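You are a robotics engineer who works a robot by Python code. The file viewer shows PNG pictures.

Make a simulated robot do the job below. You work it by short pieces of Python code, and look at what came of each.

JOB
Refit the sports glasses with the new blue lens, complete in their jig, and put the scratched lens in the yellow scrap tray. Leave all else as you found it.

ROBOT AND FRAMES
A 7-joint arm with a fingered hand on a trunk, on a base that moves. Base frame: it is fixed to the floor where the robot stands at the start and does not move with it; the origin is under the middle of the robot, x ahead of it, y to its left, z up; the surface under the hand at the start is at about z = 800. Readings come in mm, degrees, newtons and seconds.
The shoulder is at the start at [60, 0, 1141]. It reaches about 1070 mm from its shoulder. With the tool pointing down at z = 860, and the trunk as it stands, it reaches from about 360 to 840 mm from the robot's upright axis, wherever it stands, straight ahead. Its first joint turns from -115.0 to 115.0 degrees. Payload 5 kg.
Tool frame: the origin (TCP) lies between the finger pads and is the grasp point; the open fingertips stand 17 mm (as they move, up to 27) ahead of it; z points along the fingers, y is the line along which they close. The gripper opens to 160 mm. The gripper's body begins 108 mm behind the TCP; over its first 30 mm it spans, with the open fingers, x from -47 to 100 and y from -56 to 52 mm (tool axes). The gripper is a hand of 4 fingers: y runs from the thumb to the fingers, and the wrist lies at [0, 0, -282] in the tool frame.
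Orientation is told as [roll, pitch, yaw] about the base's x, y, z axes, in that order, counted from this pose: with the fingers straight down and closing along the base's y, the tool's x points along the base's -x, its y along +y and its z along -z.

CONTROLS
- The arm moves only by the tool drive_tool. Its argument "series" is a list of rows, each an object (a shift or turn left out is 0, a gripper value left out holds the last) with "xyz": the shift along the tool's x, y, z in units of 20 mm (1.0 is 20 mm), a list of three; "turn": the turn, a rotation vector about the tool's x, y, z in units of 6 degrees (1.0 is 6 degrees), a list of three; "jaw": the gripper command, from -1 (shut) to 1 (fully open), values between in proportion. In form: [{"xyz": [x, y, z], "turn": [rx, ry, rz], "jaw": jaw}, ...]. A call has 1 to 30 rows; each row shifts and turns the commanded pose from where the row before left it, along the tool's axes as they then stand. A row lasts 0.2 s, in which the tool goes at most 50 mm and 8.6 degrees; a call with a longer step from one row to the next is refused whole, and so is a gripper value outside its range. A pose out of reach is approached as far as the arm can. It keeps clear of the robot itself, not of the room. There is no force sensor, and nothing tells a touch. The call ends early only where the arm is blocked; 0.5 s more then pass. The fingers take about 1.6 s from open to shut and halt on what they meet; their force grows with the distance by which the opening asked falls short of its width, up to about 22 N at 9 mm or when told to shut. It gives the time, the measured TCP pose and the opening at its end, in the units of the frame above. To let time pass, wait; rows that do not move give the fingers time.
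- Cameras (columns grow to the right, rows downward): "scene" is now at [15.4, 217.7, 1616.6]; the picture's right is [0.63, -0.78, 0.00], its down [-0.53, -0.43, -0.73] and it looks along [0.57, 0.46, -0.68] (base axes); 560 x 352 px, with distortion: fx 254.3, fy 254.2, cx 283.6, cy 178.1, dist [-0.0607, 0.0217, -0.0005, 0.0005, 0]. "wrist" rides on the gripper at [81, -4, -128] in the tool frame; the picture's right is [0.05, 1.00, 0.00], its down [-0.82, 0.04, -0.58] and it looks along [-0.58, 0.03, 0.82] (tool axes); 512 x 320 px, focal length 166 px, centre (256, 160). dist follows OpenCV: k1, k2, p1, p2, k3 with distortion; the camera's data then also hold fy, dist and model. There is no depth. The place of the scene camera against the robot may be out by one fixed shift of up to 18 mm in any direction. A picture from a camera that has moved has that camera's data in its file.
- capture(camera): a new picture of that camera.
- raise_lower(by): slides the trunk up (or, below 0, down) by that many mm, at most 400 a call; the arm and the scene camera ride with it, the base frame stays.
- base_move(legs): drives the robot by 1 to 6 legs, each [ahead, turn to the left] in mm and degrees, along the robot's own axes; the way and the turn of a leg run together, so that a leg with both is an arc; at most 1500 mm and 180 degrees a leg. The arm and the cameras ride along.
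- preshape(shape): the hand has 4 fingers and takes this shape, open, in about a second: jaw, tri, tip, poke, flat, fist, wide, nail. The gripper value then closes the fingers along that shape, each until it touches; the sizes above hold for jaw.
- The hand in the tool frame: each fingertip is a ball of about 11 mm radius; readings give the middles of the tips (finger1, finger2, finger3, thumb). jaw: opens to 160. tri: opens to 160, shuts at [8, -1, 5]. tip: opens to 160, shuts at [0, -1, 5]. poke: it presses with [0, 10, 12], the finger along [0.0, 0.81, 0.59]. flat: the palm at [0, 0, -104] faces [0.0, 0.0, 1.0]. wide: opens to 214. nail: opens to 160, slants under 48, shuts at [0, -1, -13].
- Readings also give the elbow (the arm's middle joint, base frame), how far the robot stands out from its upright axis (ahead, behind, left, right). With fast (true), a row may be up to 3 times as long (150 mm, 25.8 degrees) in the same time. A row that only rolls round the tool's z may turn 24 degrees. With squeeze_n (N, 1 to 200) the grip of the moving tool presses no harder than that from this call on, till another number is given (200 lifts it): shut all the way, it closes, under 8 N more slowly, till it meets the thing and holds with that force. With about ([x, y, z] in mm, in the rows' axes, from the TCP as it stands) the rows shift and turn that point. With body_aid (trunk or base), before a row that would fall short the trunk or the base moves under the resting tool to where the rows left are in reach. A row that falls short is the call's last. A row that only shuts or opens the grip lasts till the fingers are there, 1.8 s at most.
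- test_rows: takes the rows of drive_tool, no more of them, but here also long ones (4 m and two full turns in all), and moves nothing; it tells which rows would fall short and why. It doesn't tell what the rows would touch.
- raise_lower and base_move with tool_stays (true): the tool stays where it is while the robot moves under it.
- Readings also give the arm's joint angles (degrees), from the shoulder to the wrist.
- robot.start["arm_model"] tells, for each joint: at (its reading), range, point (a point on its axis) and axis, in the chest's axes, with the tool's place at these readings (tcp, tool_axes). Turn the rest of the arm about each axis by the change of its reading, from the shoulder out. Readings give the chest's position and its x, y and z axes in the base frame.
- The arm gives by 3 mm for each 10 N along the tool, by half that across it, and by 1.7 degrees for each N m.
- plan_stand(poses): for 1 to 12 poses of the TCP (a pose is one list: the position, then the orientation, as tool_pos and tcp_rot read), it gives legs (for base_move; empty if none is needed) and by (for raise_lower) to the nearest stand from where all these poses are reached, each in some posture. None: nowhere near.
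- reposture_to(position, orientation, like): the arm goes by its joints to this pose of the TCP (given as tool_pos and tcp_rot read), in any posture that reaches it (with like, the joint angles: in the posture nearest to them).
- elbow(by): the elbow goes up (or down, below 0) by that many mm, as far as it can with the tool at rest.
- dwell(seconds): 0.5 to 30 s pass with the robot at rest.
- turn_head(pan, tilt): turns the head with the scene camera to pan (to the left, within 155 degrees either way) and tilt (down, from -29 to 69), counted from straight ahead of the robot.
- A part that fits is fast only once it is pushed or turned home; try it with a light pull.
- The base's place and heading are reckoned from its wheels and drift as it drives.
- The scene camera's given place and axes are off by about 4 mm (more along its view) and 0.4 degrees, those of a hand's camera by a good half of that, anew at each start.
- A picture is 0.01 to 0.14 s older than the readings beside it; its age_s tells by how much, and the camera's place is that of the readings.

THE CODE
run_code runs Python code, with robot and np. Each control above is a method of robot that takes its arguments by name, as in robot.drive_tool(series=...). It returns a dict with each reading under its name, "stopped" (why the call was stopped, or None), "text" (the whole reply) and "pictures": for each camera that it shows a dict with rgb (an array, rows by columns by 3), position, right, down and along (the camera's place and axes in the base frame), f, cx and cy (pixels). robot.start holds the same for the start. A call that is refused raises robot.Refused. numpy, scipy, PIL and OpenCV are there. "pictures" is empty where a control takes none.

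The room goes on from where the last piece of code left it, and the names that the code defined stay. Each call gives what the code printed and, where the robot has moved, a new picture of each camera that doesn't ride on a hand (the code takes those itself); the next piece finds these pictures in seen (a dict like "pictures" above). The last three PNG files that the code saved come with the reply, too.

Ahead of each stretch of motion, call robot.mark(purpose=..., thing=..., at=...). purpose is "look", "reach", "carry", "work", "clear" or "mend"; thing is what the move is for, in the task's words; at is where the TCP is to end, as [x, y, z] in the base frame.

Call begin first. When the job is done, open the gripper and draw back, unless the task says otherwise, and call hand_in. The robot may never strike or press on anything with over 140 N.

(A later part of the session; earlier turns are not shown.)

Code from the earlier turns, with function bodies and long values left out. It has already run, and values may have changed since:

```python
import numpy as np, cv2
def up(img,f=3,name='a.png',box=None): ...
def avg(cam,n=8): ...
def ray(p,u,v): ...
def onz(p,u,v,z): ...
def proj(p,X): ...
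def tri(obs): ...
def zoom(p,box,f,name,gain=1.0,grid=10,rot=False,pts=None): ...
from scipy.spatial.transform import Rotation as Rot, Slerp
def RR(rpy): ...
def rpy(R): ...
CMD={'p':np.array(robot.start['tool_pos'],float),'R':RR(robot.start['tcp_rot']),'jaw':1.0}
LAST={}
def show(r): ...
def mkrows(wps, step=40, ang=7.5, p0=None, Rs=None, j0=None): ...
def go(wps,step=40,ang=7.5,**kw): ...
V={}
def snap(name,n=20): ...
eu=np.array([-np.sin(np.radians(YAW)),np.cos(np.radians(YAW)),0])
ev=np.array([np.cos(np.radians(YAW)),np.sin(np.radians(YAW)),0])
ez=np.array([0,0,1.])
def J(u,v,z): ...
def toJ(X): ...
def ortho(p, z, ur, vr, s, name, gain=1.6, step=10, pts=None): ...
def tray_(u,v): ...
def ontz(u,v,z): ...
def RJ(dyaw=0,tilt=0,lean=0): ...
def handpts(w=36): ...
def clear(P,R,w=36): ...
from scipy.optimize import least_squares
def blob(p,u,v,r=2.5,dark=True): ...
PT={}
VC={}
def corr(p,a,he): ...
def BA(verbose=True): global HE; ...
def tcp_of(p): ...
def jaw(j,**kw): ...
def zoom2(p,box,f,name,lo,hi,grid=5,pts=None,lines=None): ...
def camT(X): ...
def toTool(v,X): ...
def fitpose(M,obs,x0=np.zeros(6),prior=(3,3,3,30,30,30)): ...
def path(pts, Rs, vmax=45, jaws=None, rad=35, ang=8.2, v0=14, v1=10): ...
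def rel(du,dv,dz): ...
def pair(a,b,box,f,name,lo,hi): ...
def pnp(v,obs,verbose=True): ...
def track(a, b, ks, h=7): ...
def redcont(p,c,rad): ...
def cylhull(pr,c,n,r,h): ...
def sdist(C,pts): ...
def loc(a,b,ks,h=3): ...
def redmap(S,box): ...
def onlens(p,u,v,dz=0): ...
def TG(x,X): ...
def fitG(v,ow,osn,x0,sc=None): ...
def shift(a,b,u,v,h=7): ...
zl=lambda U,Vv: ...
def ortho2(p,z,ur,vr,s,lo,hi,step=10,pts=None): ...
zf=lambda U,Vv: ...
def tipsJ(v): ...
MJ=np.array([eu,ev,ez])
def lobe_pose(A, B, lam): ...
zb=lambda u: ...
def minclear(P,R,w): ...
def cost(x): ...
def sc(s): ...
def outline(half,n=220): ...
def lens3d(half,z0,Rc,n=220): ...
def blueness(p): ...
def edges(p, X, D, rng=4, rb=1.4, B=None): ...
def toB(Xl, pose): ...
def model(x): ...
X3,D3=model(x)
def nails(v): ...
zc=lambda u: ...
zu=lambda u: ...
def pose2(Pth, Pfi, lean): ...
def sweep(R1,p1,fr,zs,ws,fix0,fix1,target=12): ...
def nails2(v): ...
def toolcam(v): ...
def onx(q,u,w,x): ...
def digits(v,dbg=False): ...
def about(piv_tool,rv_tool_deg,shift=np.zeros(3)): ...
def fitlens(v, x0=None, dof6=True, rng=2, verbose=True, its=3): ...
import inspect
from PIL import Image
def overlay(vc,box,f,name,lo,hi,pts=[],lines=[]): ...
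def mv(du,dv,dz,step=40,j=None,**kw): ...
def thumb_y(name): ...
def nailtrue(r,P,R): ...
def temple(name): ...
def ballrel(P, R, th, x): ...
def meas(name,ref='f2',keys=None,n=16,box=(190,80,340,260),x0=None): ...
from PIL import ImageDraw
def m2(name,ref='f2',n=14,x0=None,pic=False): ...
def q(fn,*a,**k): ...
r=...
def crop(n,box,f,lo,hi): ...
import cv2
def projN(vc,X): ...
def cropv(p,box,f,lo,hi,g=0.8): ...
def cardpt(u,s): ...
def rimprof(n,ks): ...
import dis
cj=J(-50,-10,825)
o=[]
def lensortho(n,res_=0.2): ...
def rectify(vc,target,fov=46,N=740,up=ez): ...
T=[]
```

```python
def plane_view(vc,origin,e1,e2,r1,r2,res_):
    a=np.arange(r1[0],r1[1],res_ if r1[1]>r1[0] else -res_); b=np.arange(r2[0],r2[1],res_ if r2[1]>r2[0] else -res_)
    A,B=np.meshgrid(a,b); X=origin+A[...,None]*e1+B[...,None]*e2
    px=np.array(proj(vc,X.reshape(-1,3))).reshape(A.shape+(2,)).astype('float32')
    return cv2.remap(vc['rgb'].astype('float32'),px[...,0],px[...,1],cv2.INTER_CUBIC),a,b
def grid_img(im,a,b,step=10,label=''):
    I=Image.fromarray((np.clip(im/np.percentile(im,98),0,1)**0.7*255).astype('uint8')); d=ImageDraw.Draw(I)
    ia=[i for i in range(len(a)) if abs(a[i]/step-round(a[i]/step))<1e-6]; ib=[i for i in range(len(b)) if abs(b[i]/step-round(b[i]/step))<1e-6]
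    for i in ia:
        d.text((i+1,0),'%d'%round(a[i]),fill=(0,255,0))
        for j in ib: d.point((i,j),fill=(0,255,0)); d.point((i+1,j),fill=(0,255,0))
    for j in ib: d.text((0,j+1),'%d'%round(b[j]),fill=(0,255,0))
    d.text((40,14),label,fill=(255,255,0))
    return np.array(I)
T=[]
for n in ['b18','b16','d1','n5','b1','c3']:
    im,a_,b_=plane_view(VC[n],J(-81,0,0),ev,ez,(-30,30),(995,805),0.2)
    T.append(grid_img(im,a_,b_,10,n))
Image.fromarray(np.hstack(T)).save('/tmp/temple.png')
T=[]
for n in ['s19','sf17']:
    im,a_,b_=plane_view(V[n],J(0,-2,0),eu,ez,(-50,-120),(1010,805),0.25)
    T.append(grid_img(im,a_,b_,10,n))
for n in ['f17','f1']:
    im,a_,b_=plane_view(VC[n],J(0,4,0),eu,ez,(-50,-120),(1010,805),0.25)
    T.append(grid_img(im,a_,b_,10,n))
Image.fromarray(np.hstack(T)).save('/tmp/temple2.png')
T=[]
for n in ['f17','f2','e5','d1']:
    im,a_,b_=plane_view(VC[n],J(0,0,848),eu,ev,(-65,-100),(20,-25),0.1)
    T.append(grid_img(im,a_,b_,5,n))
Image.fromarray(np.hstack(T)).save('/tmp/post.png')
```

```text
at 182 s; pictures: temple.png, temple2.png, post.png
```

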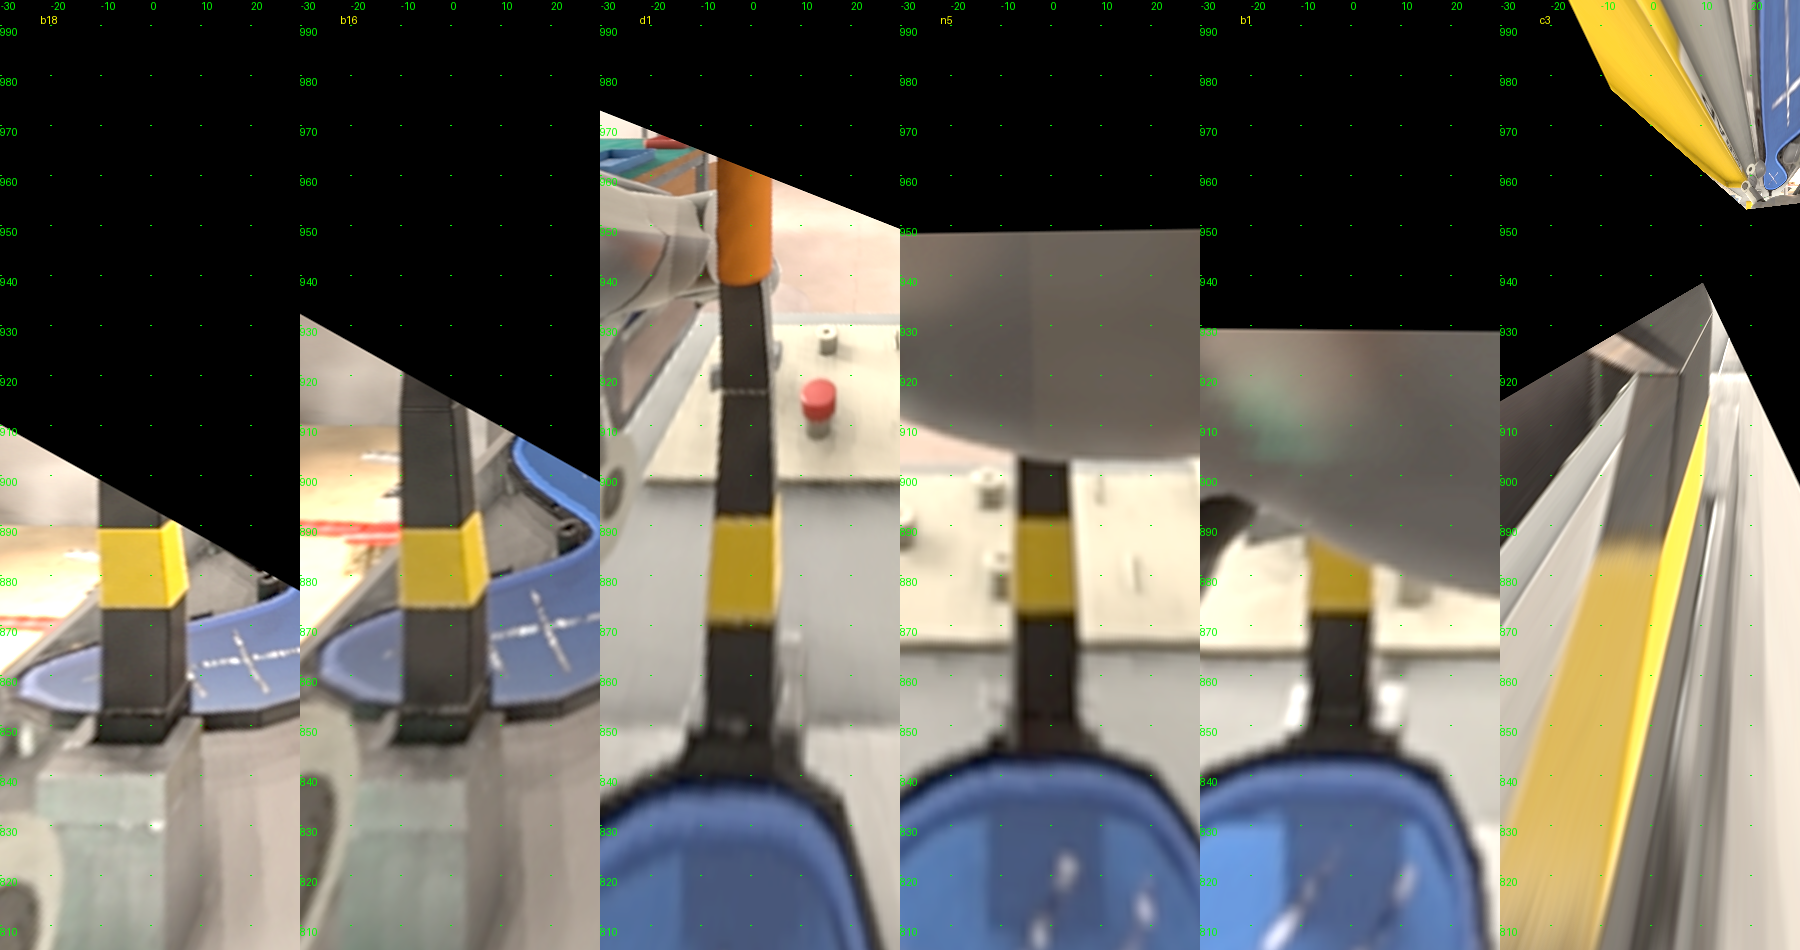

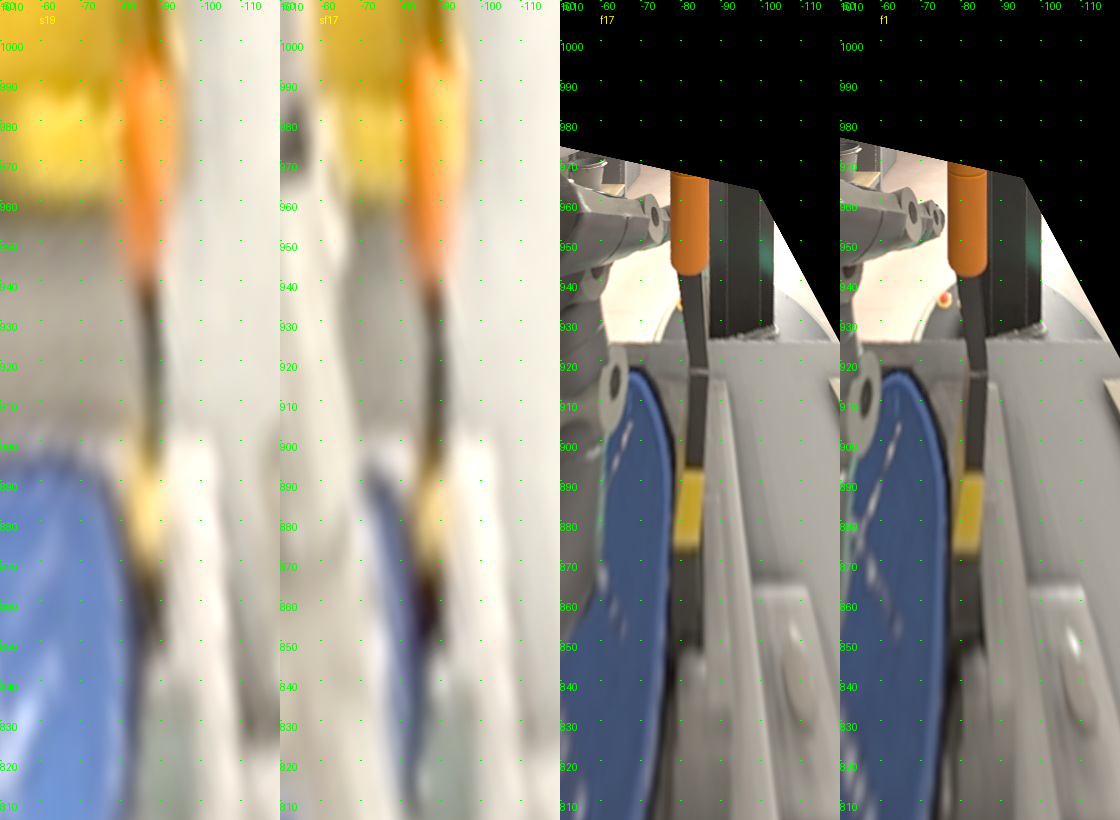

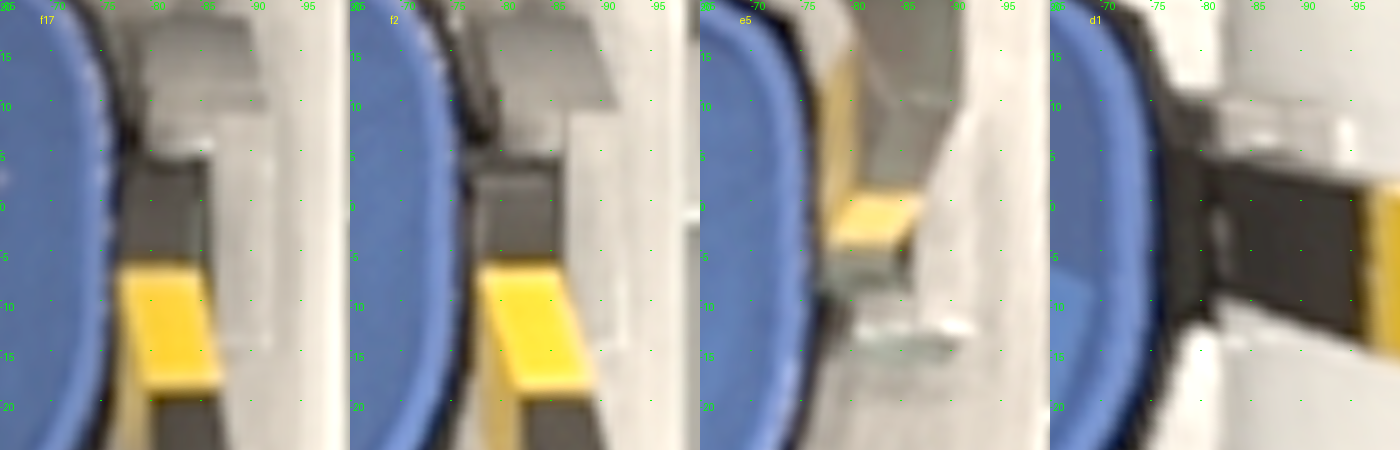

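```python
RT=np.stack([ez,ev,eu],1); print(np.linalg.det(RT), rpy(RT))
def rotJ(axis,deg): return Rot.from_rotvec(np.array(axis)*np.radians(deg)).as_matrix()
print('temple dir after tip', MJ@(rotJ(eu,100)@ez))
RTip=rotJ(eu,100)@RT
if (RTip[:,0]@ev)<0: RTip=rotJ(eu,-100)@RT
Pg=J(-83,-2,930)
print(robot.plan_stand(poses=[list(Pg)+list(rpy(RT)), list(J(-83,200,850))+list(rpy(RTip)), list(J(-200,-2,935))+list(rpy(RT))])['text'])
R0=CMD['R']
rv=Rot.from_matrix(RT@R0.T).as_rotvec(); print(np.degrees(np.linalg.norm(rv)), MJ@rv/np.linalg.norm(rv))
for f in (0.25,0.5,0.75):
    Rm=Rot.from_rotvec(rv*f).as_matrix()@R0; print(f,np.round(MJ@Rm[:,2],2),np.round(MJ@Rm[:,0],2))
print(robot.start['arm_model'])
```

```text
solution.py:74: UserWarning: Gimbal lock detected. Setting third angle to zero since it is not possible to uniquely determine all angles.
1.0 [78. 90.  0.]
temple dir after tip [ 0.          0.98480775 -0.17364818]
legs: [[75.0, 0.0]]
by: 0.0
168.50182081033165 [ 0.56815147 -0.06976023 -0.81996184]
0.25 [-0.08 -0.72 -0.69] [-0.8  -0.37  0.48]
0.5 [ 0.39 -0.85 -0.35] [-0.49 -0.51  0.71]
0.75 [ 0.83 -0.56 -0.07] [-0.17 -0.37  0.92]
{'at': [-1.71, 18.34, 17.06, 112.51, -22.57, 58.57, -83.27], 'range': [[-112.0, 112.0], [-18.0, 155.0], [-147.0, 147.0], [2.0, 147.0], [-164.0, 164.0], [-164.0, 164.0], [-172.0, 172.0]], 'point': [[59.9, -0.1, -99.9], [59.9, -0.1, 0.1], [96.4, 1.0, 110.2], [217.1, 16.1, 355.4], [331.5, 58.1, 304.9], [521.1, 136.3, 133.5], [521.1, 136.3, 63.5]], 'axis': [[0.0, 0.0001, -1.0], [-0.0298, 0.9996, 0.0001], [0.3145, 0.0093, 0.9492], [-0.3069, 0.9473, 0.0924], [0.7095, 0.2924, -0.6412], [-0.1014, 0.86, -0.5001], [0.0, 0.0001, -1.0]], 'slides': [False, False, False, False, False, False, False], 'tcp': [521.1, 136.3, -148.3], 'tool_axes': [[-1.0, 0.0,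 0.0], [0.0, 1.0, 0.0001], [0.0, 0.0001, -1.0]]}
at 182 s; pictures: scene
```

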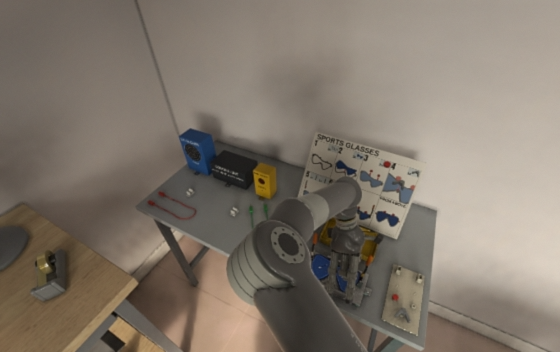

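```python
import warnings; warnings.filterwarnings('ignore')
AM=robot.start['arm_model']; q0m=np.array(AM['at']); AP=np.array(AM['point']); AA=np.array(AM['axis']); AA/=np.linalg.norm(AA,axis=1)[:,None]; RG=np.array(AM['range'])
def FK(qv,chest=None,allp=False):
    chest=np.array(LAST['chest position']) if chest is None else chest
    R=np.eye(3); t=np.zeros(3); pts=[]
    for i in range(7):
        pts.append(R@AP[i]+t+chest)
        Ri=Rot.from_rotvec(AA[i]*np.radians(qv[i]-q0m[i])).as_matrix()
        t=R@(AP[i]-Ri@AP[i])+t; R=R@Ri
    P=R@np.array(AM['tcp'])+t+chest; Rt=R@np.array(AM['tool_axes']).T
    return (P,Rt,np.array(pts)) if allp else (P,Rt)
qn=np.array(LAST['joint angles']); P,R=FK(qn); print(P,rpy(R),LAST['tool_pos'],LAST['tcp_rot'])
def IK(P,R,qs,chest=None,w=0.02):
    def f(x):
        p,r_=FK(x,chest); return np.r_[p-P,np.degrees(Rot.from_matrix(r_@R.T).as_rotvec())*3,(x-qs)*w]
    s=least_squares(f,np.clip(qs,RG[:,0]+.1,RG[:,1]-.1),bounds=(RG[:,0],RG[:,1])); return s.x,np.linalg.norm(s.fun[:6])
rs=np.random.RandomState(0)
for nm,(Pq,Rq) in {'grip':(Pg,RT),'pre':(J(-200,-2,935),RT),'tip':(J(-83,200,850),RTip),'tip2':(J(-83,110,860),rotJ(eu,-100)@RT if (RTip[:,0]@(rotJ(eu,-100)@RT)[:,0])<0.99 else rotJ(eu,100)@RT)}.items():
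    print(nm, robot.plan_stand(poses=[list(Pq)+list(rpy(Rq))])['text'].replace('\n',' '))
    for i in range(8):
        x,e=IK(Pq,Rq,rs.uniform(RG[:,0],RG[:,1])*0.7+0.3*RG.mean(1),w=0.002)
        if e<1: print('   ',np.round(x),'elbow',np.round(FK(x,allp=True)[2][3]))
```

```text
[452.59105205 296.22613967 839.70899777] [-39.86977516  27.15652554 -12.97069103] [452.7, 296.1, 838.3] [13.9, 20.4, 102.2]
grip legs: [] by: 0.0
    [ 59.  97.  64. 114. -11.  54. -43.] elbow [ 285. -310. 1077.]
    [  10.   58.    8.  114.   40.  103. -113.] elbow [ 406.  -52. 1311.]
    [  10.   58.    9.  114.  -76. -103.  132.] elbow [ 405.  -56. 1311.]
    [  18.   60.   18.  114.   38.   94. -106.] elbow [ 399. -100. 1302.]
    [ 54.  87.  57. 114.   5.  56. -58.] elbow [ 315. -293. 1138.]
    [ 17.  60.  16. 114. -83. -96. 130.] elbow [ 401.  -91. 1304.]
pre legs: [] by: 0.0
    [  23.   59.    9.  107.  -86. -110.  141.] elbow [ 386. -134. 1305.]
    [  74.  149.  105.  107.  157. -109. -122.] elbow [ 154. -188.  814.]
    [ 36.  63.  24. 107.  20.  97. -97.] elbow [ 360. -199. 1287.]
    [ 40.  64.  28. 107.  18.  94. -93.] elbow [ 350. -220. 1277.]
    [ 63.  85.  57. 107.  -7.  74. -58.] elbow [ 264. -331. 1152.]
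tip legs: [] by: 0.0
    [22. 93. 45. 64. 11. 86. 32.] elbow [ 427. -120. 1096.]
    [21. 91. 42. 64. 15. 88. 29.] elbow [ 431. -111. 1105.]
    [  -8.   83.  -10.   64.  -44. -126.  -93.] elbow [ 445.   50. 1153.]
    [  9.  84.  20.  64.  32. 101.  15.] elbow [ 446.  -49. 1144.]
    [  0.  82.   5.  64.  41. 113.   7.] elbow [ 449.    1. 1155.]
    [ 25. 139. 128.  64. 151. -98. -47.] elbow [321. -88. 867.]
    [ 26. 138. 125.  64. 153. -97. -49.] elbow [323. -93. 871.]
tip2 legs: [[75.0, 0.0]] by: -100.0
    [   5.   73.    8.   87.  -73. -107.   45.] elbow [ 441.  -29. 1215.]
    [  24.   80.   32.   87. -104.  -84.   44.] elbow [ 422. -137. 1175.]
    [  49.  117.   78.   87.  -39.   69. -133.] elbow [ 312. -231.  957.]
    [  33.   88.   46.   87.   14.   74. -172.] elbow [ 400. -188. 1130.]
    [  39.   95.   55.   87.    2.   69. -161.] elbow [ 378. -216. 1087.]
    [ -12.   74.  -14.   87.  -42. -131.   56.] elbow [ 437.   68. 1210.]
    [-25.  80. -32.  87.  32. 164. 116.] elbow [ 418.  147. 1176.]
    [ 50. 128.  89.  87. 164. -75.  98.] elbow [ 283. -208.  901.]
at 182 s; pictures: scene
```

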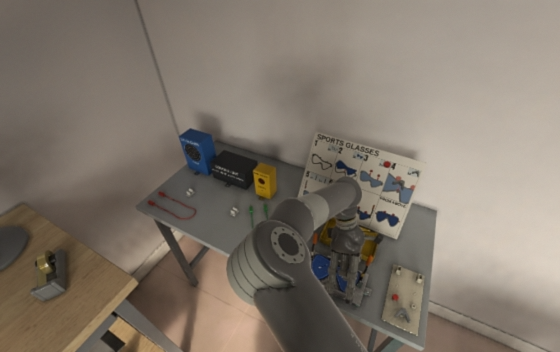

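```python
print(robot.start['joint angles'],robot.start['tool_pos'],robot.start['tcp_rot'])
for qv,ro in [(qn,LAST['tcp_rot']),([-100,69,-70,109,33,72,168],[-5.7,20,89]),(robot.start['joint angles'],robot.start['tcp_rot'])]:
    P,R=FK(np.array(qv,float)); Ra=RR(ro)
    print(np.round(P),np.round(np.degrees(Rot.from_matrix(R.T@Ra).as_rotvec()),1))
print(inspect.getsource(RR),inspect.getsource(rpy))
print(np.round(RR([0,0,0]),2))
```

```text
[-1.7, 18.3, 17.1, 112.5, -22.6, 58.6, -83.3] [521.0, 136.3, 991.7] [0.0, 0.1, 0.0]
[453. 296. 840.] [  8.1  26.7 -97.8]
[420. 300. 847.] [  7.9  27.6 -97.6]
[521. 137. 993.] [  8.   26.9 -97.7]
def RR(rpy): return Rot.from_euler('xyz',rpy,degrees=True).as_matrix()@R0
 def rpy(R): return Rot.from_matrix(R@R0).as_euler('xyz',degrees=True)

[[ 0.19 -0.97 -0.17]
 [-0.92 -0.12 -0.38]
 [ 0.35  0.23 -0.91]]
at 182 s; pictures: none, as the robot has not moved
```

```python
R0=np.diag([-1.,1.,-1.])
import types
def gl(fn):
    s=set()
    def walk(c):
        for i in dis.get_instructions(c):
            if i.opname=='LOAD_GLOBAL': s.add(i.argval)
        for k in c.co_consts:
            if isinstance(k,types.CodeType): walk(k)
    walk(fn.__code__); return s
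use={}
for nm,fn in list(globals().items()):
    if isinstance(fn,types.FunctionType) and fn.__globals__ is globals():
        for g_ in gl(fn):
            if g_ in globals() and not callable(globals()[g_]) and not isinstance(globals()[g_],types.ModuleType): use.setdefault(g_,[]).append(nm)
print({k:v_ for k,v_ in use.items()})
P,R=FK(qn); print(np.round(P),np.round(rpy(R),1), np.round(rpy(CMD['R']),1), np.round(rpy(RT),1))
for nm,(Pq,Rq) in {'grip':(Pg,RT),'pre':(J(-200,-2,935),RT),'tip':(J(-83,200,850),RTip)}.items():
    print(nm, robot.plan_stand(poses=[list(Pq)+list(rpy(Rq))])['text'].replace('\n',' '))
```

```text
{'robot': ['avg', 'go', 'jaw'], 'R0': ['RR', 'rpy'], 'LAST': ['show', 'snap', 'FK'], 'CMD': ['show', 'mkrows', 'go', 'snap', 'jaw', 'path', 'rel', 'sweep', 'about', 'mv', 'm2'], 'V': ['snap', 'BA', 'pair', 'pnp', 'track', 'shift', 'tipsJ', 'nails', 'nails2', 'digits', 'fitlens', 'thumb_y', 'temple', 'crop'], 'ev': ['J', 'toJ', 'ortho', 'RJ', 'fitpose', 'T5', 'rel', 'T8', 'track', 'lobe_pose', 'toB', 'mv', 'lensortho'], 'O': ['J', 'toJ', 'ortho', 'model'], 'ez': ['J', 'toJ', 'ortho', 'RJ', 'fitpose', 'T5', 'rel', 'T8', 'lobe_pose', 'toB', 'pose2', 'mv', 'lensortho'], 'eu': ['J', 'toJ', 'ortho', 'RJ', 'fitpose', 'T5', 'rel', 'T8', 'track', 'toB', 'mv', 'lensortho'], 'RCT': ['tray_', 'tcp_of', 'camT'], 'CAMT': ['ontz', 'tcp_of', 'camT'], 'YAW': ['RJ'], 'OBS': ['BA'], 'PT': ['BA', 'pnp', 'track'], 'VC': ['BA', 'toTool', 'pnp', 'track', 'fitG', 'tipsJ', 'nails', 'nails2', 'toolcam', 'fitlens', 'meas', 'm2', 'rimprof', 'lensortho'], 'P3': ['fitpose', 'T5', 'T8'], 'R3': ['fitpose', 'T5', 'T8'], 'C0': ['fitpose', 'T5', 'T8'], 'HE': ['pnp', 'track'], 'CG': ['TG'], 'B': ['TG'], 'GL': ['fitG'], 'SC': ['fitG', 'sc'], 'HP': ['minclear'], 'Rs_': ['cost'], 'x0': ['cost'],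 'N': ['cost'], 'ws': ['cost'], 'zs': ['cost'], 'nrm': ['model'], 'half': ['model'], 'Lu0': ['zc', 'fitlens'], 'Lz0': ['zc'], 'LR': ['zc'], 'MJ': ['fitlens'], 'X3': ['fitlens', 'meas', 'm2', 'rimprof'], 'D3': ['fitlens'], 'r': ['meas', 'm2'], 'LOG': ['m2'], 'On': ['rimprof'], 'ss': ['rimprof'], 'Tn': ['rimprof'], 'Nn': ['rimprof'], 'AA': ['FK'], 'AP': ['FK'], 'q0m': ['FK'], 'AM': ['FK'], 'RG': ['IK']}
[453. 296. 840.] [ 13.8  20.4 102.2] [ 14.   20.6 102. ] [78. 90.  0.]
grip legs: [] by: 0.0
pre legs: [] by: 0.0
tip legs: [[75.0, 0.0]] by: -100.0
at 182 s; pictures: scene
```

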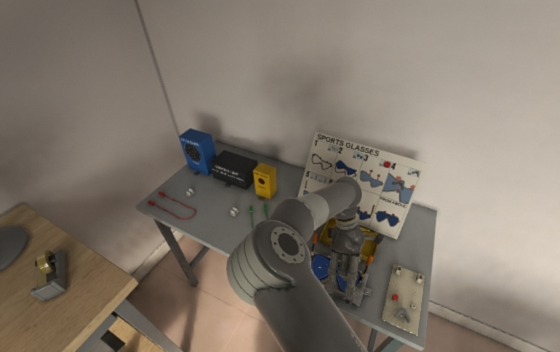

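```python
def handJ(w=60):
    parts={}
    def caps(pts,r_):
        return np.array([list(np.array(a_)*(1-t)+np.array(b_)*t)+[r_] for a_,b_ in zip(pts[:-1],pts[1:]) for t in np.linspace(0,1,8)])
    h=w/2
    parts['thumb']=caps([(0,-13-h,4),(0,-13-h,-20),(0,-50-0.4*h,-60),(0,-42,-115)],14)
    for x_ in (-30,0,30): parts['f%d'%x_]=caps([(x_,11+h,6),(x_,11+h,-20),(x_,48+0.4*h,-60),(x_,38,-115)],12)
    hp=handpts(36)
    for k_ in ('cam','rod','body'): parts[k_]=hp[k_]
    parts['wrist']=caps([(0,0,-167),(0,0,-282)],45)
    return np.vstack(list(parts.values()))
HN=np.vstack(list(handpts(24).values())+[np.array([(0,0,z_,45) for z_ in np.linspace(-167,-282,6)])])
def boxd(X,lo,hi): return np.linalg.norm(np.maximum(np.maximum(np.array(lo)-X,X-np.array(hi)),0),axis=1)
def obst(P,R,H,skip=()):
    X=toJ(P+H[:,:3]@R.T); rr=H[:,3]; o={}
    o['tR']=(boxd(X,(-87,-8.5,845),(-77,4.5,987))-rr).min(); o['tL']=(boxd(X,(77,-8.5,845),(87,4.5,987))-rr).min()
    o['table']=(boxd(X,(-293,-96,760),(900,450,797))-rr).min()
    o['rack']=(boxd(X,(-276,-72,797),(-172,127,828))-rr).min()
    o['jig']=(boxd(X,(-104,-67,797),(105,47,848))-rr).min()
    o['tray']=(boxd(X,(-92,99,797),(92,207,827))-rr).min()
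    sN=(X[:,1]-245)*np.sin(np.radians(34))+(X[:,2]-797)*np.cos(np.radians(34)); nN=(X[:,1]-245)*np.cos(np.radians(34))-(X[:,2]-797)*np.sin(np.radians(34))
    o['card']=(boxd(np.stack([X[:,0],sN,nN],1),(-167,0,0),(253,290,60))-rr).min()
    return {k:round(float(v_)) for k,v_ in o.items() if k not in skip}
PA=J(-45,20,1030); qA,e=IK(PA,CMD['R'],qn); print(np.round(qA),e)
for f in np.linspace(0,1,6): print(obst(CMD['p']*(1-f)+PA*f,CMD['R'],HN))
PB=J(-190,-2,945); qB,e=IK(PB,RT,np.array([40,66,30,107,16,92,-92.])); print(np.round(qB),e)
for f in np.linspace(0,1,13):
    P,R,pp=FK(qA*(1-f)+qB*f,allp=True); print(round(f,2),np.round(toJ(P)),np.round(MJ@R[:,2],2),obst(P,R,HN))
```

```text
[-84.  53. -68.  87.  -5. 109. 149.] 0.007641089910307881
{'tR': 20, 'tL': 35, 'table': 35, 'rack': 111, 'jig': -13, 'tray': 24, 'card': 159}
{'tR': 21, 'tL': 41, 'table': 73, 'rack': 123, 'jig': 22, 'tray': 52, 'card': 178}
{'tR': 22, 'tL': 50, 'table': 112, 'rack': 143, 'jig': 61, 'tray': 87, 'card': 199}
{'tR': 24, 'tL': 67, 'table': 150, 'rack': 170, 'jig': 99, 'tray': 124, 'card': 219}
{'tR': 31, 'tL': 89, 'table': 188, 'rack': 200, 'jig': 137, 'tray': 161, 'card': 240}
{'tR': 59, 'tL': 115, 'table': 226, 'rack': 232, 'jig': 175, 'tray': 199, 'card': 260}
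[ 41.  64.  30. 109.  19.  91. -91.] 0.0010053288087867208
0.0 [ -45.   20. 1030.] [-0.34 -0.24 -0.91] {'tR': 59, 'tL': 115, 'table': 226, 'rack': 232, 'jig': 175, 'tray': 199, 'card': 260}
0.08 [-87.  18. 976.] [-0.26 -0.38 -0.89] {'tR': -2, 'tL': 126, 'table': 163, 'rack': 162, 'jig': 114, 'tray': 136, 'card': 221}
0.17 [-124.    6.  928.] [-0.15 -0.5  -0.85] {'tR': 23, 'tL': 146, 'table': 110, 'rack': 103, 'jig': 60, 'tray': 92, 'card': 202}
0.25 [-151.  -12.  888.] [-0.01 -0.59 -0.8 ] {'tR': 27, 'tL': 177, 'table': 73, 'rack': 58, 'jig': 24, 'tray': 74, 'card': 184}
0.33 [-169.  -32.  856.] [ 0.14 -0.65 -0.75] {'tR': 28, 'tL': 187, 'table': 50, 'rack': 27, 'jig': 16, 'tray': 77, 'card': 162}
0.42 [-177.  -51.  833.] [ 0.3  -0.67 -0.68] {'tR': 33, 'tL': 197, 'table': 4, 'rack': -5, 'jig': 21, 'tray': 98, 'card': 153}
0.5 [-178.  -66.  820.] [ 0.47 -0.65 -0.6 ] {'tR': 47, 'tL': 211, 'table': -12, 'rack': -12, 'jig': 28, 'tray': 114, 'card': 156}
0.58 [-173.  -74.  817.] [ 0.62 -0.6  -0.51] {'tR': 67, 'tL': 222, 'table': -12, 'rack': -12, 'jig': 38, 'tray': 108, 'card': 168}
0.67 [-166.  -73.  824.] [ 0.75 -0.51 -0.41] {'tR': 83, 'tL': 233, 'table': -12, 'rack': -12, 'jig': 49, 'tray': 120, 'card': 182}
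0.75 [-161.  -63.  841.] [ 0.86 -0.4  -0.31] {'tR': 88, 'tL': 241, 'table': -12, 'rack': -12, 'jig': 56, 'tray': 119, 'card': 209}
0.83 [-162.  -46.  868.] [ 0.94 -0.27 -0.21] {'tR': 77, 'tL': 236, 'table': -12, 'rack': -12, 'jig': 45, 'tray': 66, 'card': 173}
0.92 [-171.  -25.  902.] [ 0.99 -0.14 -0.1 ] {'tR': 83, 'tL': 247, 'table': 18, 'rack': -12, 'jig': 68, 'tray': 77, 'card': 155}
1.0 [-190.   -2.  945.] [ 1. -0.  0.] {'tR': 105, 'tL': 268, 'table': 101, 'rack': 73, 'jig': 126, 'tray': 130, 'card': 161}
at 182 s; pictures: none, as the robot has not moved
```

```python
print(np.round(RJ(0,0,90)-RT,3).max())
Rc0=CMD['R']
w1=path([J(-48,18,900),J(-45,20,1030),J(-110,10,1050)],[(0.55,Rc0),(1,RJ(150,-8,10) if False else rotJ(ez,-50)@Rot.from_rotvec(Rot.from_matrix(RJ(180,0,0)@Rc0.T).as_rotvec()*0.5).as_matrix()@Rc0)],vmax=45,rad=40,v0=10,v1=30)
print(len(w1))
for p_,R_,_,_ in w1: print(np.round(toJ(p_)),np.round(rpy(R_)),obst(p_,R_,HN,skip=('jig',)))
sv=dict(CMD); CMD.update(p=w1[-1][0],R=w1[-1][1])
w2=path([J(-200,0,1050),J(-200,-2,990),J(-170,-2,935)],[(0.22,RJ(75,0,5)),(0.5,RJ(15,0,30)),(1,RT)],vmax=45,rad=50,v0=30,v1=10,ang=8.4)
CMD.update(sv)
print(len(w2))
HJ=handJ(160)
for p_,R_,_,_ in w2: print(np.round(toJ(p_)),np.round(rpy(R_)),obst(p_,R_,HN))
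print(obst(w2[-1][0],RT,HJ))
rows,_,_,_=mkrows(w1+w2,50,8.55); print(len(rows))
# coarse test of the whole way
cw=[w1[5],w1[-1]]+w2[2::3]+[w2[-1]]
rows,_,_,_=mkrows([(a_,b_,None,400) for a_,b_,_,_ in cw]+[(Pg,RT,None,400),(Pg+30*ez,RT,None,400),(J(-83,190,960),RT,None,400),(J(-83,190,900),rotJ(eu,50)@RT if (rotJ(eu,50)@ez)@ev>0 else rotJ(eu,-50)@RT,None,400),(J(-83,200,850),RTip,None,400)],400,90)
print(len(rows)); print(robot.test_rows(series=rows)['text'])
```

```text
0.0
11
[-51.  15. 848.] [ 14.  21. 102.] {'tR': 20, 'tL': 35, 'table': 45, 'rack': 113, 'tray': 30, 'card': 163}
[-50.  16. 865.] [ 14.  21. 102.] {'tR': 21, 'tL': 38, 'table': 62, 'rack': 119, 'tray': 42, 'card': 171}
[-49.  17. 894.] [ 14.  21. 102.] {'tR': 23, 'tL': 44, 'table': 91, 'rack': 132, 'tray': 67, 'card': 186}
[-47.  19. 939.] [ 14.  21. 102.] {'tR': 25, 'tL': 59, 'table': 136, 'rack': 160, 'tray': 110, 'card': 210}
[-46.  19. 984.] [13. 20. 98.] {'tR': 29, 'tL': 80, 'table': 181, 'rack': 193, 'tray': 154, 'card': 236}
[ -47.   19. 1002.] [12. 19. 90.] {'tR': 39, 'tL': 84, 'table': 199, 'rack': 205, 'tray': 173, 'card': 247}
[ -51.   19. 1018.] [10. 17. 82.] {'tR': 47, 'tL': 88, 'table': 217, 'rack': 214, 'tray': 191, 'card': 260}
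[ -62.   17. 1032.] [ 9. 16. 74.] {'tR': 53, 'tL': 93, 'table': 231, 'rack': 220, 'tray': 206, 'card': 273}
[ -77.   15. 1040.] [ 8. 14. 66.] {'tR': 58, 'tL': 95, 'table': 239, 'rack': 222, 'tray': 217, 'card': 284}
[ -95.   12. 1045.] [ 7. 12. 58.] {'tR': 62, 'tL': 98, 'table': 245, 'rack': 222, 'tray': 225, 'card': 294}
[-110.   10. 1050.] [ 7. 10. 51.] {'tR': 67, 'tL': 104, 'table': 250, 'rack': 223, 'tray': 233, 'card': 303}
23
[-116.    9. 1050.] [ 6. 10. 43.] {'tR': 67, 'tL': 99, 'table': 251, 'rack': 222, 'jig': 203, 'tray': 237, 'card': 309}
[-123.    9. 1050.] [ 4.  9. 35.] {'tR': 67, 'tL': 98, 'table': 251, 'rack': 222, 'jig': 204, 'tray': 240, 'card': 315}
[-129.    8. 1050.] [ 3.  9. 27.] {'tR': 68, 'tL': 100, 'table': 252, 'rack': 222, 'jig': 204, 'tray': 243, 'card': 322}
[-136.    7. 1050.] [ 2.  8. 19.] {'tR': 69, 'tL': 106, 'table': 252, 'rack': 222, 'jig': 203, 'tray': 236, 'card': 320}
[-142.    6. 1050.] [ 1.  7. 11.] {'tR': 71, 'tL': 115, 'table': 253, 'rack': 222, 'jig': 202, 'tray': 230, 'card': 306}
[-148.    6. 1050.] [0. 6. 3.] {'tR': 74, 'tL': 116, 'table': 252, 'rack': 222, 'jig': 201, 'tray': 226, 'card': 293}
[-155.    5. 1050.] [ 0.  6. -5.] {'tR': 77, 'tL': 122, 'table': 252, 'rack': 222, 'jig': 202, 'tray': 224, 'card': 280}
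[-162.    4. 1050.] [  2.   9. -12.] {'tR': 82, 'tL': 134, 'table': 252, 'rack': 221, 'jig': 205, 'tray': 223, 'card': 270}
[-169.    3. 1049.] [  3.  12. -19.] {'tR': 87, 'tL': 148, 'table': 251, 'rack': 220, 'jig': 207, 'tray': 222, 'card': 260}
[-175.    3. 1048.] [  3.  15. -26.] {'tR': 93, 'tL': 164, 'table': 249, 'rack': 218, 'jig': 207, 'tray': 221, 'card': 251}
[-182.    2. 1046.] [  4.  18. -33.] {'tR': 99, 'tL': 181, 'table': 247, 'rack': 216, 'jig': 207, 'tray': 219, 'card': 242}
[-188.    1. 1043.] [  3.  21. -41.] {'tR': 105, 'tL': 199, 'table': 242, 'rack': 213, 'jig': 207, 'tray': 217, 'card': 234}
[-193.    0. 1039.] [  3.  25. -48.] {'tR': 109, 'tL': 217, 'table': 234, 'rack': 203, 'jig': 206, 'tray': 215, 'card': 226}
[-197.   -0. 1033.] [  1.  28. -56.] {'tR': 112, 'tL': 234, 'table': 225, 'rack': 194, 'jig': 205, 'tray': 214, 'card': 220}
[-200.   -1. 1024.] [  0.  32. -63.] {'tR': 113, 'tL': 249, 'table': 210, 'rack': 179, 'jig': 198, 'tray': 209, 'card': 213}
[-200.   -1. 1011.] [  1.  40. -64.] {'tR': 110, 'tL': 254, 'table': 195, 'rack': 164, 'jig': 187, 'tray': 197, 'card': 206}
[-198.   -2.  997.] [  3.  48. -66.] {'tR': 107, 'tL': 259, 'table': 178, 'rack': 147, 'jig': 175, 'tray': 184, 'card': 197}
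[-195.   -2.  985.] [  4.  56. -67.] {'tR': 105, 'tL': 263, 'table': 163, 'rack': 132, 'jig': 163, 'tray': 171, 'card': 189}
[-190.   -2.  973.] [  4.  64. -67.] {'tR': 102, 'tL': 265, 'table': 148, 'rack': 117, 'jig': 151, 'tray': 157, 'card': 181}
[-184.   -2.  961.] [  5.  72. -68.] {'tR': 97, 'tL': 261, 'table': 132, 'rack': 101, 'jig': 137, 'tray': 143, 'card': 172}
[-178.   -2.  950.] [  6.  80. -69.] {'tR': 92, 'tL': 255, 'table': 116, 'rack': 85, 'jig': 123, 'tray': 127, 'card': 163}
[-172.   -2.  938.] [  7.  88. -70.] {'tR': 87, 'tL': 250, 'table': 98, 'rack': 67, 'jig': 109, 'tray': 112, 'card': 155}
[-170.   -2.  935.] [78. 90.  0.] {'tR': 85, 'tL': 248, 'table': 91, 'rack': 60, 'jig': 105, 'tray': 108, 'card': 152}
{'tR': 102, 'tL': 243, 'table': 91, 'rack': 60, 'jig': 81, 'tray': 95, 'card': 178}
34
15
would fall short: row 5, 6, 7, 8, 9, 10, 11, 12, 13, 14, 15 (row 5: joint 6, 7 at its end (1 is at the shoulder); short by 2.0 mm and 3.0 degrees; another posture of the arm reaches the last pose; with body_aid the robot looks for a place from which the rows are in reach)
fingertips at the last pose, as now bent (base frame): [[652.0, 294.0, 725.0], [639.0, 292.0, 829.0], [594.0, 284.0, 739.0], [648.0, 293.0, 877.0]]
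at 182 s; pictures: scene
```

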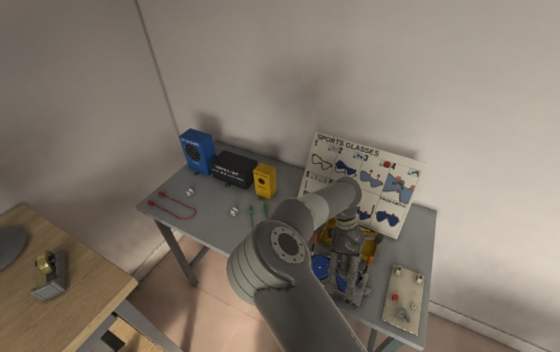

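```python
def trace(ws,qs,chest=None,pr=True):
    out=[]
    for w_ in ws:
        qs,e=IK(w_[0],w_[1],qs,chest,w=0.05); out.append(qs)
        if pr: print(np.round(toJ(w_[0])),np.round(rpy(w_[1])),np.round(qs),round(e,1))
    return out
qs=trace(cw,qn)
print(np.round(RG))
```

```text
[ -47.   19. 1002.] [12. 19. 90.] [-83.  55. -69.  90.   2. 106. 157.] 0.0
[-110.   10. 1050.] [ 7. 10. 51.] [-85.  53. -86. 101.  12. 110. 172.] 0.0
[-129.    8. 1050.] [ 3.  9. 27.] [ -84.   70. -101.  106.   17.  128.  172.] 0.0
[-148.    6. 1050.] [0. 6. 3.] [ -80.   83. -112.  110.   12.  148.  172.] 0.0
[-169.    3. 1049.] [  3.  12. -19.] [ -74.   83. -110.  111.   -0.  164.  172.] 7.6
[-188.    1. 1043.] [  3.  21. -41.] [ -67.   76. -104.  116.    0.  164.  172.] 52.5
[-200.   -1. 1024.] [  0.  32. -63.] [-58.  70. -93. 124.   4. 164. 172.] 92.4
[-195.   -2.  985.] [  4.  56. -67.] [-41.  62. -68. 123.   7. 164. 172.] 82.9
[-178.   -2.  950.] [  6.  80. -69.] [-21.  63. -40. 119.   9. 164. 172.] 74.7
[-170.   -2.  935.] [78. 90.  0.] [-13.  66. -29. 117.   9. 164. 172.] 72.0
[[-112.  112.]
 [ -18.  155.]
 [-147.  147.]
 [   2.  147.]
 [-164.  164.]
 [-164.  164.]
 [-172.  172.]]
at 182 s; pictures: none, as the robot has not moved
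```

```python
w1=path([J(-48,18,900),J(-45,20,1025),J(-100,10,1035)],[(0.58,Rc0),(1,RJ(222,0,0)@Rot.from_rotvec(Rot.from_matrix(RJ(180,0,0).T@Rc0).as_rotvec()*0.5).as_matrix())],vmax=45,rad=40,v0=10,v1=30)
sv=dict(CMD); CMD.update(p=w1[-1][0],R=w1[-1][1])
w2=path([J(-200,0,1035),J(-205,-2,985),J(-170,-2,935)],[(0.24,RJ(285,0,5)),(0.52,RJ(345,0,30)),(1,RT)],vmax=45,rad=50,v0=30,v1=10,ang=8.4)
CMD.update(sv)
print(len(w1),len(w2))
for p_,R_,_,_ in w1+w2[::2]: print(np.round(toJ(p_)),np.round(rpy(R_)),obst(p_,R_,HN,skip=('jig',)))
cw=[w1[5],w1[-1]]+w2[2::3]+[w2[-1]]
ex=[(Pg,RT,None,400),(Pg+30*ez,RT,None,400),(J(-83,190,960),RT,None,400),(J(-83,190,900),rotJ(eu,50)@RT,None,400),(J(-83,200,850),RTip,None,400)]
qs=trace(cw+ex,qn)
rows,_,_,_=mkrows([(a_,b_,None,400) for a_,b_,_,_ in cw]+ex,400,90)
print(len(rows)); print(robot.test_rows(series=rows)['text'])
```

```text
10 24
[-51.  15. 848.] [ 14.  21. 102.] {'tR': 20, 'tL': 35, 'table': 45, 'rack': 113, 'tray': 30, 'card': 163}
[-50.  16. 865.] [ 14.  21. 102.] {'tR': 21, 'tL': 38, 'table': 62, 'rack': 119, 'tray': 42, 'card': 171}
[-49.  17. 894.] [ 14.  21. 102.] {'tR': 23, 'tL': 44, 'table': 91, 'rack': 132, 'tray': 67, 'card': 186}
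[-47.  19. 939.] [ 14.  21. 102.] {'tR': 25, 'tL': 59, 'table': 136, 'rack': 160, 'tray': 110, 'card': 210}
[-46.  19. 984.] [ 14.  19. 107.] {'tR': 26, 'tL': 90, 'table': 181, 'rack': 196, 'tray': 154, 'card': 237}
[ -47.   19. 1002.] [ 13.  17. 114.] {'tR': 32, 'tL': 112, 'table': 199, 'rack': 211, 'tray': 172, 'card': 250}
[ -53.   18. 1018.] [ 12.  15. 121.] {'tR': 40, 'tL': 118, 'table': 216, 'rack': 224, 'tray': 190, 'card': 264}
[ -67.   16. 1028.] [ 10.  13. 129.] {'tR': 46, 'tL': 128, 'table': 227, 'rack': 227, 'tray': 203, 'card': 275}
[ -83.   13. 1032.] [  9.  12. 136.] {'tR': 49, 'tL': 137, 'table': 231, 'rack': 222, 'tray': 209, 'card': 284}
[-100.   10. 1035.] [  7.  10. 143.] {'tR': 50, 'tL': 147, 'table': 235, 'rack': 218, 'tray': 215, 'card': 292}
[-106.    9. 1035.] [  6.   9. 152.] {'tR': 49, 'tL': 147, 'table': 235, 'rack': 216, 'tray': 217, 'card': 298}
[-118.    8. 1035.] [  5.   7. 167.] {'tR': 48, 'tL': 149, 'table': 236, 'rack': 213, 'tray': 221, 'card': 309}
[-130.    7. 1035.] [   3.    6. -177.] {'tR': 49, 'tL': 156, 'table': 237, 'rack': 210, 'tray': 225, 'card': 322}
[-141.    6. 1035.] [   1.    5. -161.] {'tR': 53, 'tL': 169, 'table': 238, 'rack': 208, 'tray': 230, 'card': 307}
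[-154.    5. 1035.] [  -1.    8. -146.] {'tR': 60, 'tL': 187, 'table': 232, 'rack': 201, 'tray': 236, 'card': 282}
[-168.    3. 1034.] [  -3.   14. -132.] {'tR': 72, 'tL': 209, 'table': 224, 'rack': 193, 'tray': 241, 'card': 263}
[-181.    2. 1031.] [  -3.   20. -117.] {'tR': 88, 'tL': 232, 'table': 217, 'rack': 186, 'tray': 242, 'card': 247}
[-193.    0. 1026.] [  -2.   27. -102.] {'tR': 102, 'tL': 256, 'table': 212, 'rack': 181, 'tray': 240, 'card': 236}
[-203.   -1. 1010.] [ -1.  37. -92.] {'tR': 111, 'tL': 271, 'table': 192, 'rack': 161, 'tray': 231, 'card': 228}
[-200.   -2.  986.] [ -3.  53. -90.] {'tR': 108, 'tL': 271, 'table': 157, 'rack': 126, 'tray': 197, 'card': 206}
[-190.   -2.  964.] [ -5.  68. -88.] {'tR': 102, 'tL': 265, 'table': 128, 'rack': 97, 'tray': 160, 'card': 181}
[-176.   -2.  943.] [ -7.  84. -86.] {'tR': 90, 'tL': 253, 'table': 105, 'rack': 74, 'tray': 123, 'card': 159}
[ -47.   19. 1002.] [ 13.  17. 114.] [-88.  52. -68.  93.   2.  96. 143.] 0.0
[-100.   10. 1035.] [  7.  10. 143.] [-94.  32. -70. 110.   0.  72. 124.] 0.1
[-118.    8. 1035.] [  5.   7. 167.] [-91.  22. -66. 115.  -2.  63. 105.] 0.0
[-136.    6. 1035.] [   2.    6. -169.] [-85.  15. -61. 119.  -3.  58.  81.] 0.0
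[-154.    5. 1035.] [  -1.    8. -146.] [-77.   9. -57. 122.   1.  54.  53.] 0.1
[-174.    3. 1033.] [  -4.   17. -125.] [-68.   5. -56. 127.  15.  50.  14.] 0.1
[-193.    0. 1026.] [  -2.   27. -102.] [-53.   9. -51. 128.  29.  60. -33.] 0.1
[-202.   -1.  997.] [ -2.  45. -91.] [-27.  23. -39. 126.  40.  83. -78.] 0.1
[-190.   -2.  964.] [ -5.  68. -88.] [  -5.   40.  -21.  121.   37.  106. -106.] 0.1
[-170.   -2.  935.] [78. 90.  0.] [   9.   58.   -3.  110.   27.  120. -121.] 0.1
[-170.   -2.  935.] [78. 90.  0.] [   9.   58.   -3.  110.   27.  120. -121.] 0.0
[-83.  -2. 930.] [78. 90.  0.] [  -0.   58.   -2.  114.   39.  115. -121.] 0.0
[-83.  -2. 960.] [78. 90.  0.] [  -0.   53.   -2.  117.   39.  115. -119.] 0.0
[-83. 190. 960.] [78. 90.  0.] [ -5.  67.  -5.  78.  44. 122. -97.] 0.1
[-83. 190. 900.] [ -90.   40. -168.] [-12.  75. -15.  73.  46. 132. -56.] 0.0
[-83. 200. 850.] [ -90.  -10. -168.] [-18.  86. -27.  64.  51. 144. -12.] 0.1
16
every row is in reach
fingertips at the last pose, as now bent (base frame): [[651.0, 293.0, 725.0], [639.0, 292.0, 829.0], [594.0, 284.0, 739.0], [647.0, 292.0, 877.0]]
at 182 s; pictures: scene
```

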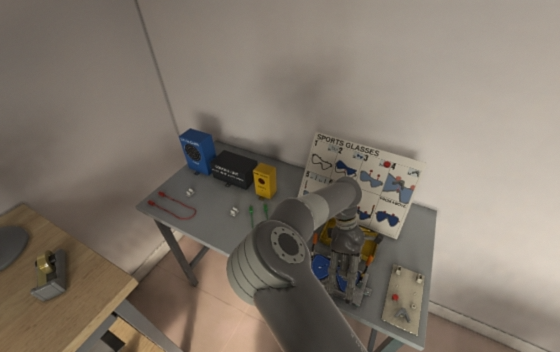

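```python
sg=1 if (rotJ(eu,90)@ez)@ev<0 else -1   # turn about u that lays the temples toward the robot
def Rtip(a,pitch=0): return rotJ(ev,-pitch)@rotJ(eu,sg*a)@RT
print(np.round(MJ@Rtip(95,8),2))
Pt=J(-83,105,875)
HJc=handJ(10)
print(obst(Pt,Rtip(97,8),HJc))
# glasses model in the tool frame when held at Pg, RT
tpl=np.array([J(s_*82,-2,z_) for s_ in (-1,1) for z_ in np.linspace(845,985,15)])
GLs=np.vstack([np.c_[(X3[::3]-Pg)@RT,np.full(len(X3[::3]),4.)],np.c_[(tpl-Pg)@RT,np.full(len(tpl),7.)]])
Xt=toJ(Pt+GLs[:,:3]@Rtip(97,8).T); print('lens range',Xt[:74].min(0).round(),Xt[:74].max(0).round(),'temples',Xt[74:].min(0).round(),Xt[74:].max(0).round())
ex=[(Pg,RT,None,400),(Pg+30*ez,RT,None,400),(J(-83,80,965),Rtip(20),None,400),(J(-83,110,930),Rtip(60,4),None,400),(Pt,Rtip(100,8),None,400)]
qs=trace(ex,np.array([40,66,30,107,16,92,-92.]))
rows,_,_,_=mkrows([(a_,b_,None,400) for a_,b_,_,_ in cw]+ex,400,90)
print(len(rows)); print(robot.test_rows(series=rows)['text'])
```

```text
[[-0.01  0.14  0.99]
 [-1.   -0.09 -0.  ]
 [-0.09  0.99 -0.14]]
{'tR': 57, 'tL': 155, 'table': 21, 'rack': -2, 'jig': 34, 'tray': 16, 'card': 115}
lens range [-74. 187. 818.] [ 76. 211. 909.] temples [-83.  50. 845.] [ 82. 189. 885.]
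[-83.  -2. 930.] [78. 90.  0.] [ 33.  66.  33. 114.  33.  78. -93.] 0.0
[-83.  -2. 960.] [78. 90.  0.] [ 34.  62.  35. 117.  34.  79. -92.] 0.0
[-83.  80. 965.] [90. 70. 12.] [  31.   67.   39.  102.   30.   80. -100.] 0.0
[-83. 110. 930.] [85. 30. 10.] [  34.   75.   46.   96.   21.   71. -129.] 0.0
[-83. 105. 875.] [ 82. -10.  13.] [  38.   85.   52.   94.    8.   63. -159.] 0.0
16
every row is in reach
fingertips at the last pose, as now bent (base frame): [[496.0, 277.0, 993.0], [545.0, 275.0, 900.0], [554.0, 293.0, 999.0], [555.0, 269.0, 853.0]]
at 182 s; pictures: scene
```

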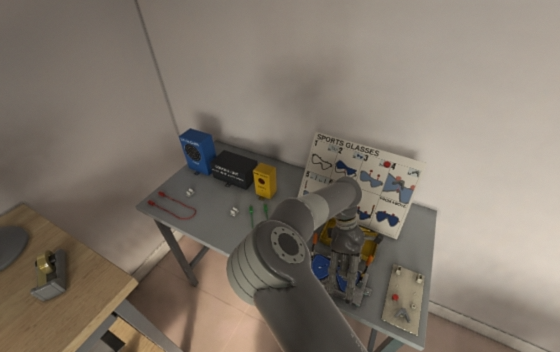

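```python
print([min(obst(p_,R_,HJ).values()) for p_,R_,_,_ in [w1[-1]]+w2])
robot.mark(purpose="reach", thing="sports glasses (right temple)", at=[float(x_) for x_ in w2[-1][0]])
r=go(w1,step=50,ang=8.55)
r=robot.preshape(shape='jaw'); CMD['jaw']=1.0; show(r)
w2=path([J(-200,0,1035),J(-205,-2,985),J(-150,-2,932)],[(0.22,RJ(285,0,5)),(0.48,RJ(345,0,30)),(0.93,RT)],vmax=45,rad=50,v0=30,v1=10,ang=8.4,jaws=[(0.5,-0.3),(1,-0.3)])
print(len(w2),[min(obst(p_,R_,HJ).values()) for p_,R_,_,_ in w2])
```

```text
[76, 70, 64, 57, 50, 44, 39, 37, 35, 38, 44, 51, 60, 71, 82, 94, 106, 111, 112, 113, 102, 91, 81, 72, 60]
t 185.1 pos [458.4, 250.4, 1033.7] rot [6.6, 10.5, 143.6] w 24.2 stop None | cmd [ 457.7  247.4 1035. ] [  6.9  10.3 143.4]
  tips [[30.2, 123.4, -13.0], [0.2, 22.6, -11.6], [-30.1, 119.0, -10.0], [-0.7, -25.2, -14.2]] q [-94.5, 32.6, -70.6, 109.9, 1.0, 72.0, 123.3] chest [0.0, 0.9, 1141.2]
t 186.0 pos [458.2, 250.3, 1033.7] rot [6.6, 10.4, 143.6] w 158.4 stop None | cmd [ 457.7  247.4 1035. ] [  6.9  10.3 143.4]
  tips [[29.6, 91.5, 5.9], [-0.9, 84.2, 8.0], [-30.1, 95.9, 4.5], [0.4, -87.6, 6.0]] q [-94.4, 32.6, -70.5, 109.8, 1.1, 72.1, 123.2] chest [-0.1, 0.4, 1141.3]
25 [71, 64, 57, 50, 44, 40, 37, 36, 38, 44, 52, 61, 72, 83, 95, 107, 111, 112, 112, 103, 92, 84, 77, 60, 57]
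at 186 s; pictures: scene
```

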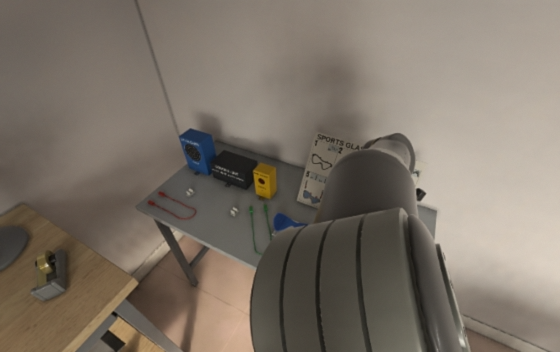

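```python
robot.mark(purpose="reach", thing="sports glasses (right temple)", at=[float(x_) for x_ in w2[-1][0]])
r=go(w2,step=50,ang=8.55)
print(r['elbow'])
v=snap('g1',20)
def full(n,gain=None,f=3):
    im=V[n]['rgb']; hi=np.percentile(im,97) if gain is None else gain
    Image.fromarray((np.clip(im/hi,0,1)**0.8*255).astype('uint8')).resize((im.shape[1]*f,im.shape[0]*f),Image.LANCZOS).save('/tmp/full.png')
full('g1')
```

```text
t 191.5 pos [457.8, 196.7, 933.2] rot [108.8, 89.7, 30.9] w 55.5 stop None | cmd [456.3 196.  932. ] [78. 90.  0.]
  tips [[30.8, 38.7, 5.9], [0.2, 39.0, 6.6], [-29.9, 38.9, 5.8], [0.3, -40.7, 4.0]] q [3.6, 58.5, -6.8, 110.8, 29.4, 122.8, -124.3] chest [0.1, 0.4, 1141.1]
[406.7, -24.7, 1311.2]
std 4.379468737760248
g1 cam [ 480.2   71.9 1014. ] in tool [  81.    -3.9 -126.6]
at 191 s; pictures: scene, full.png
```

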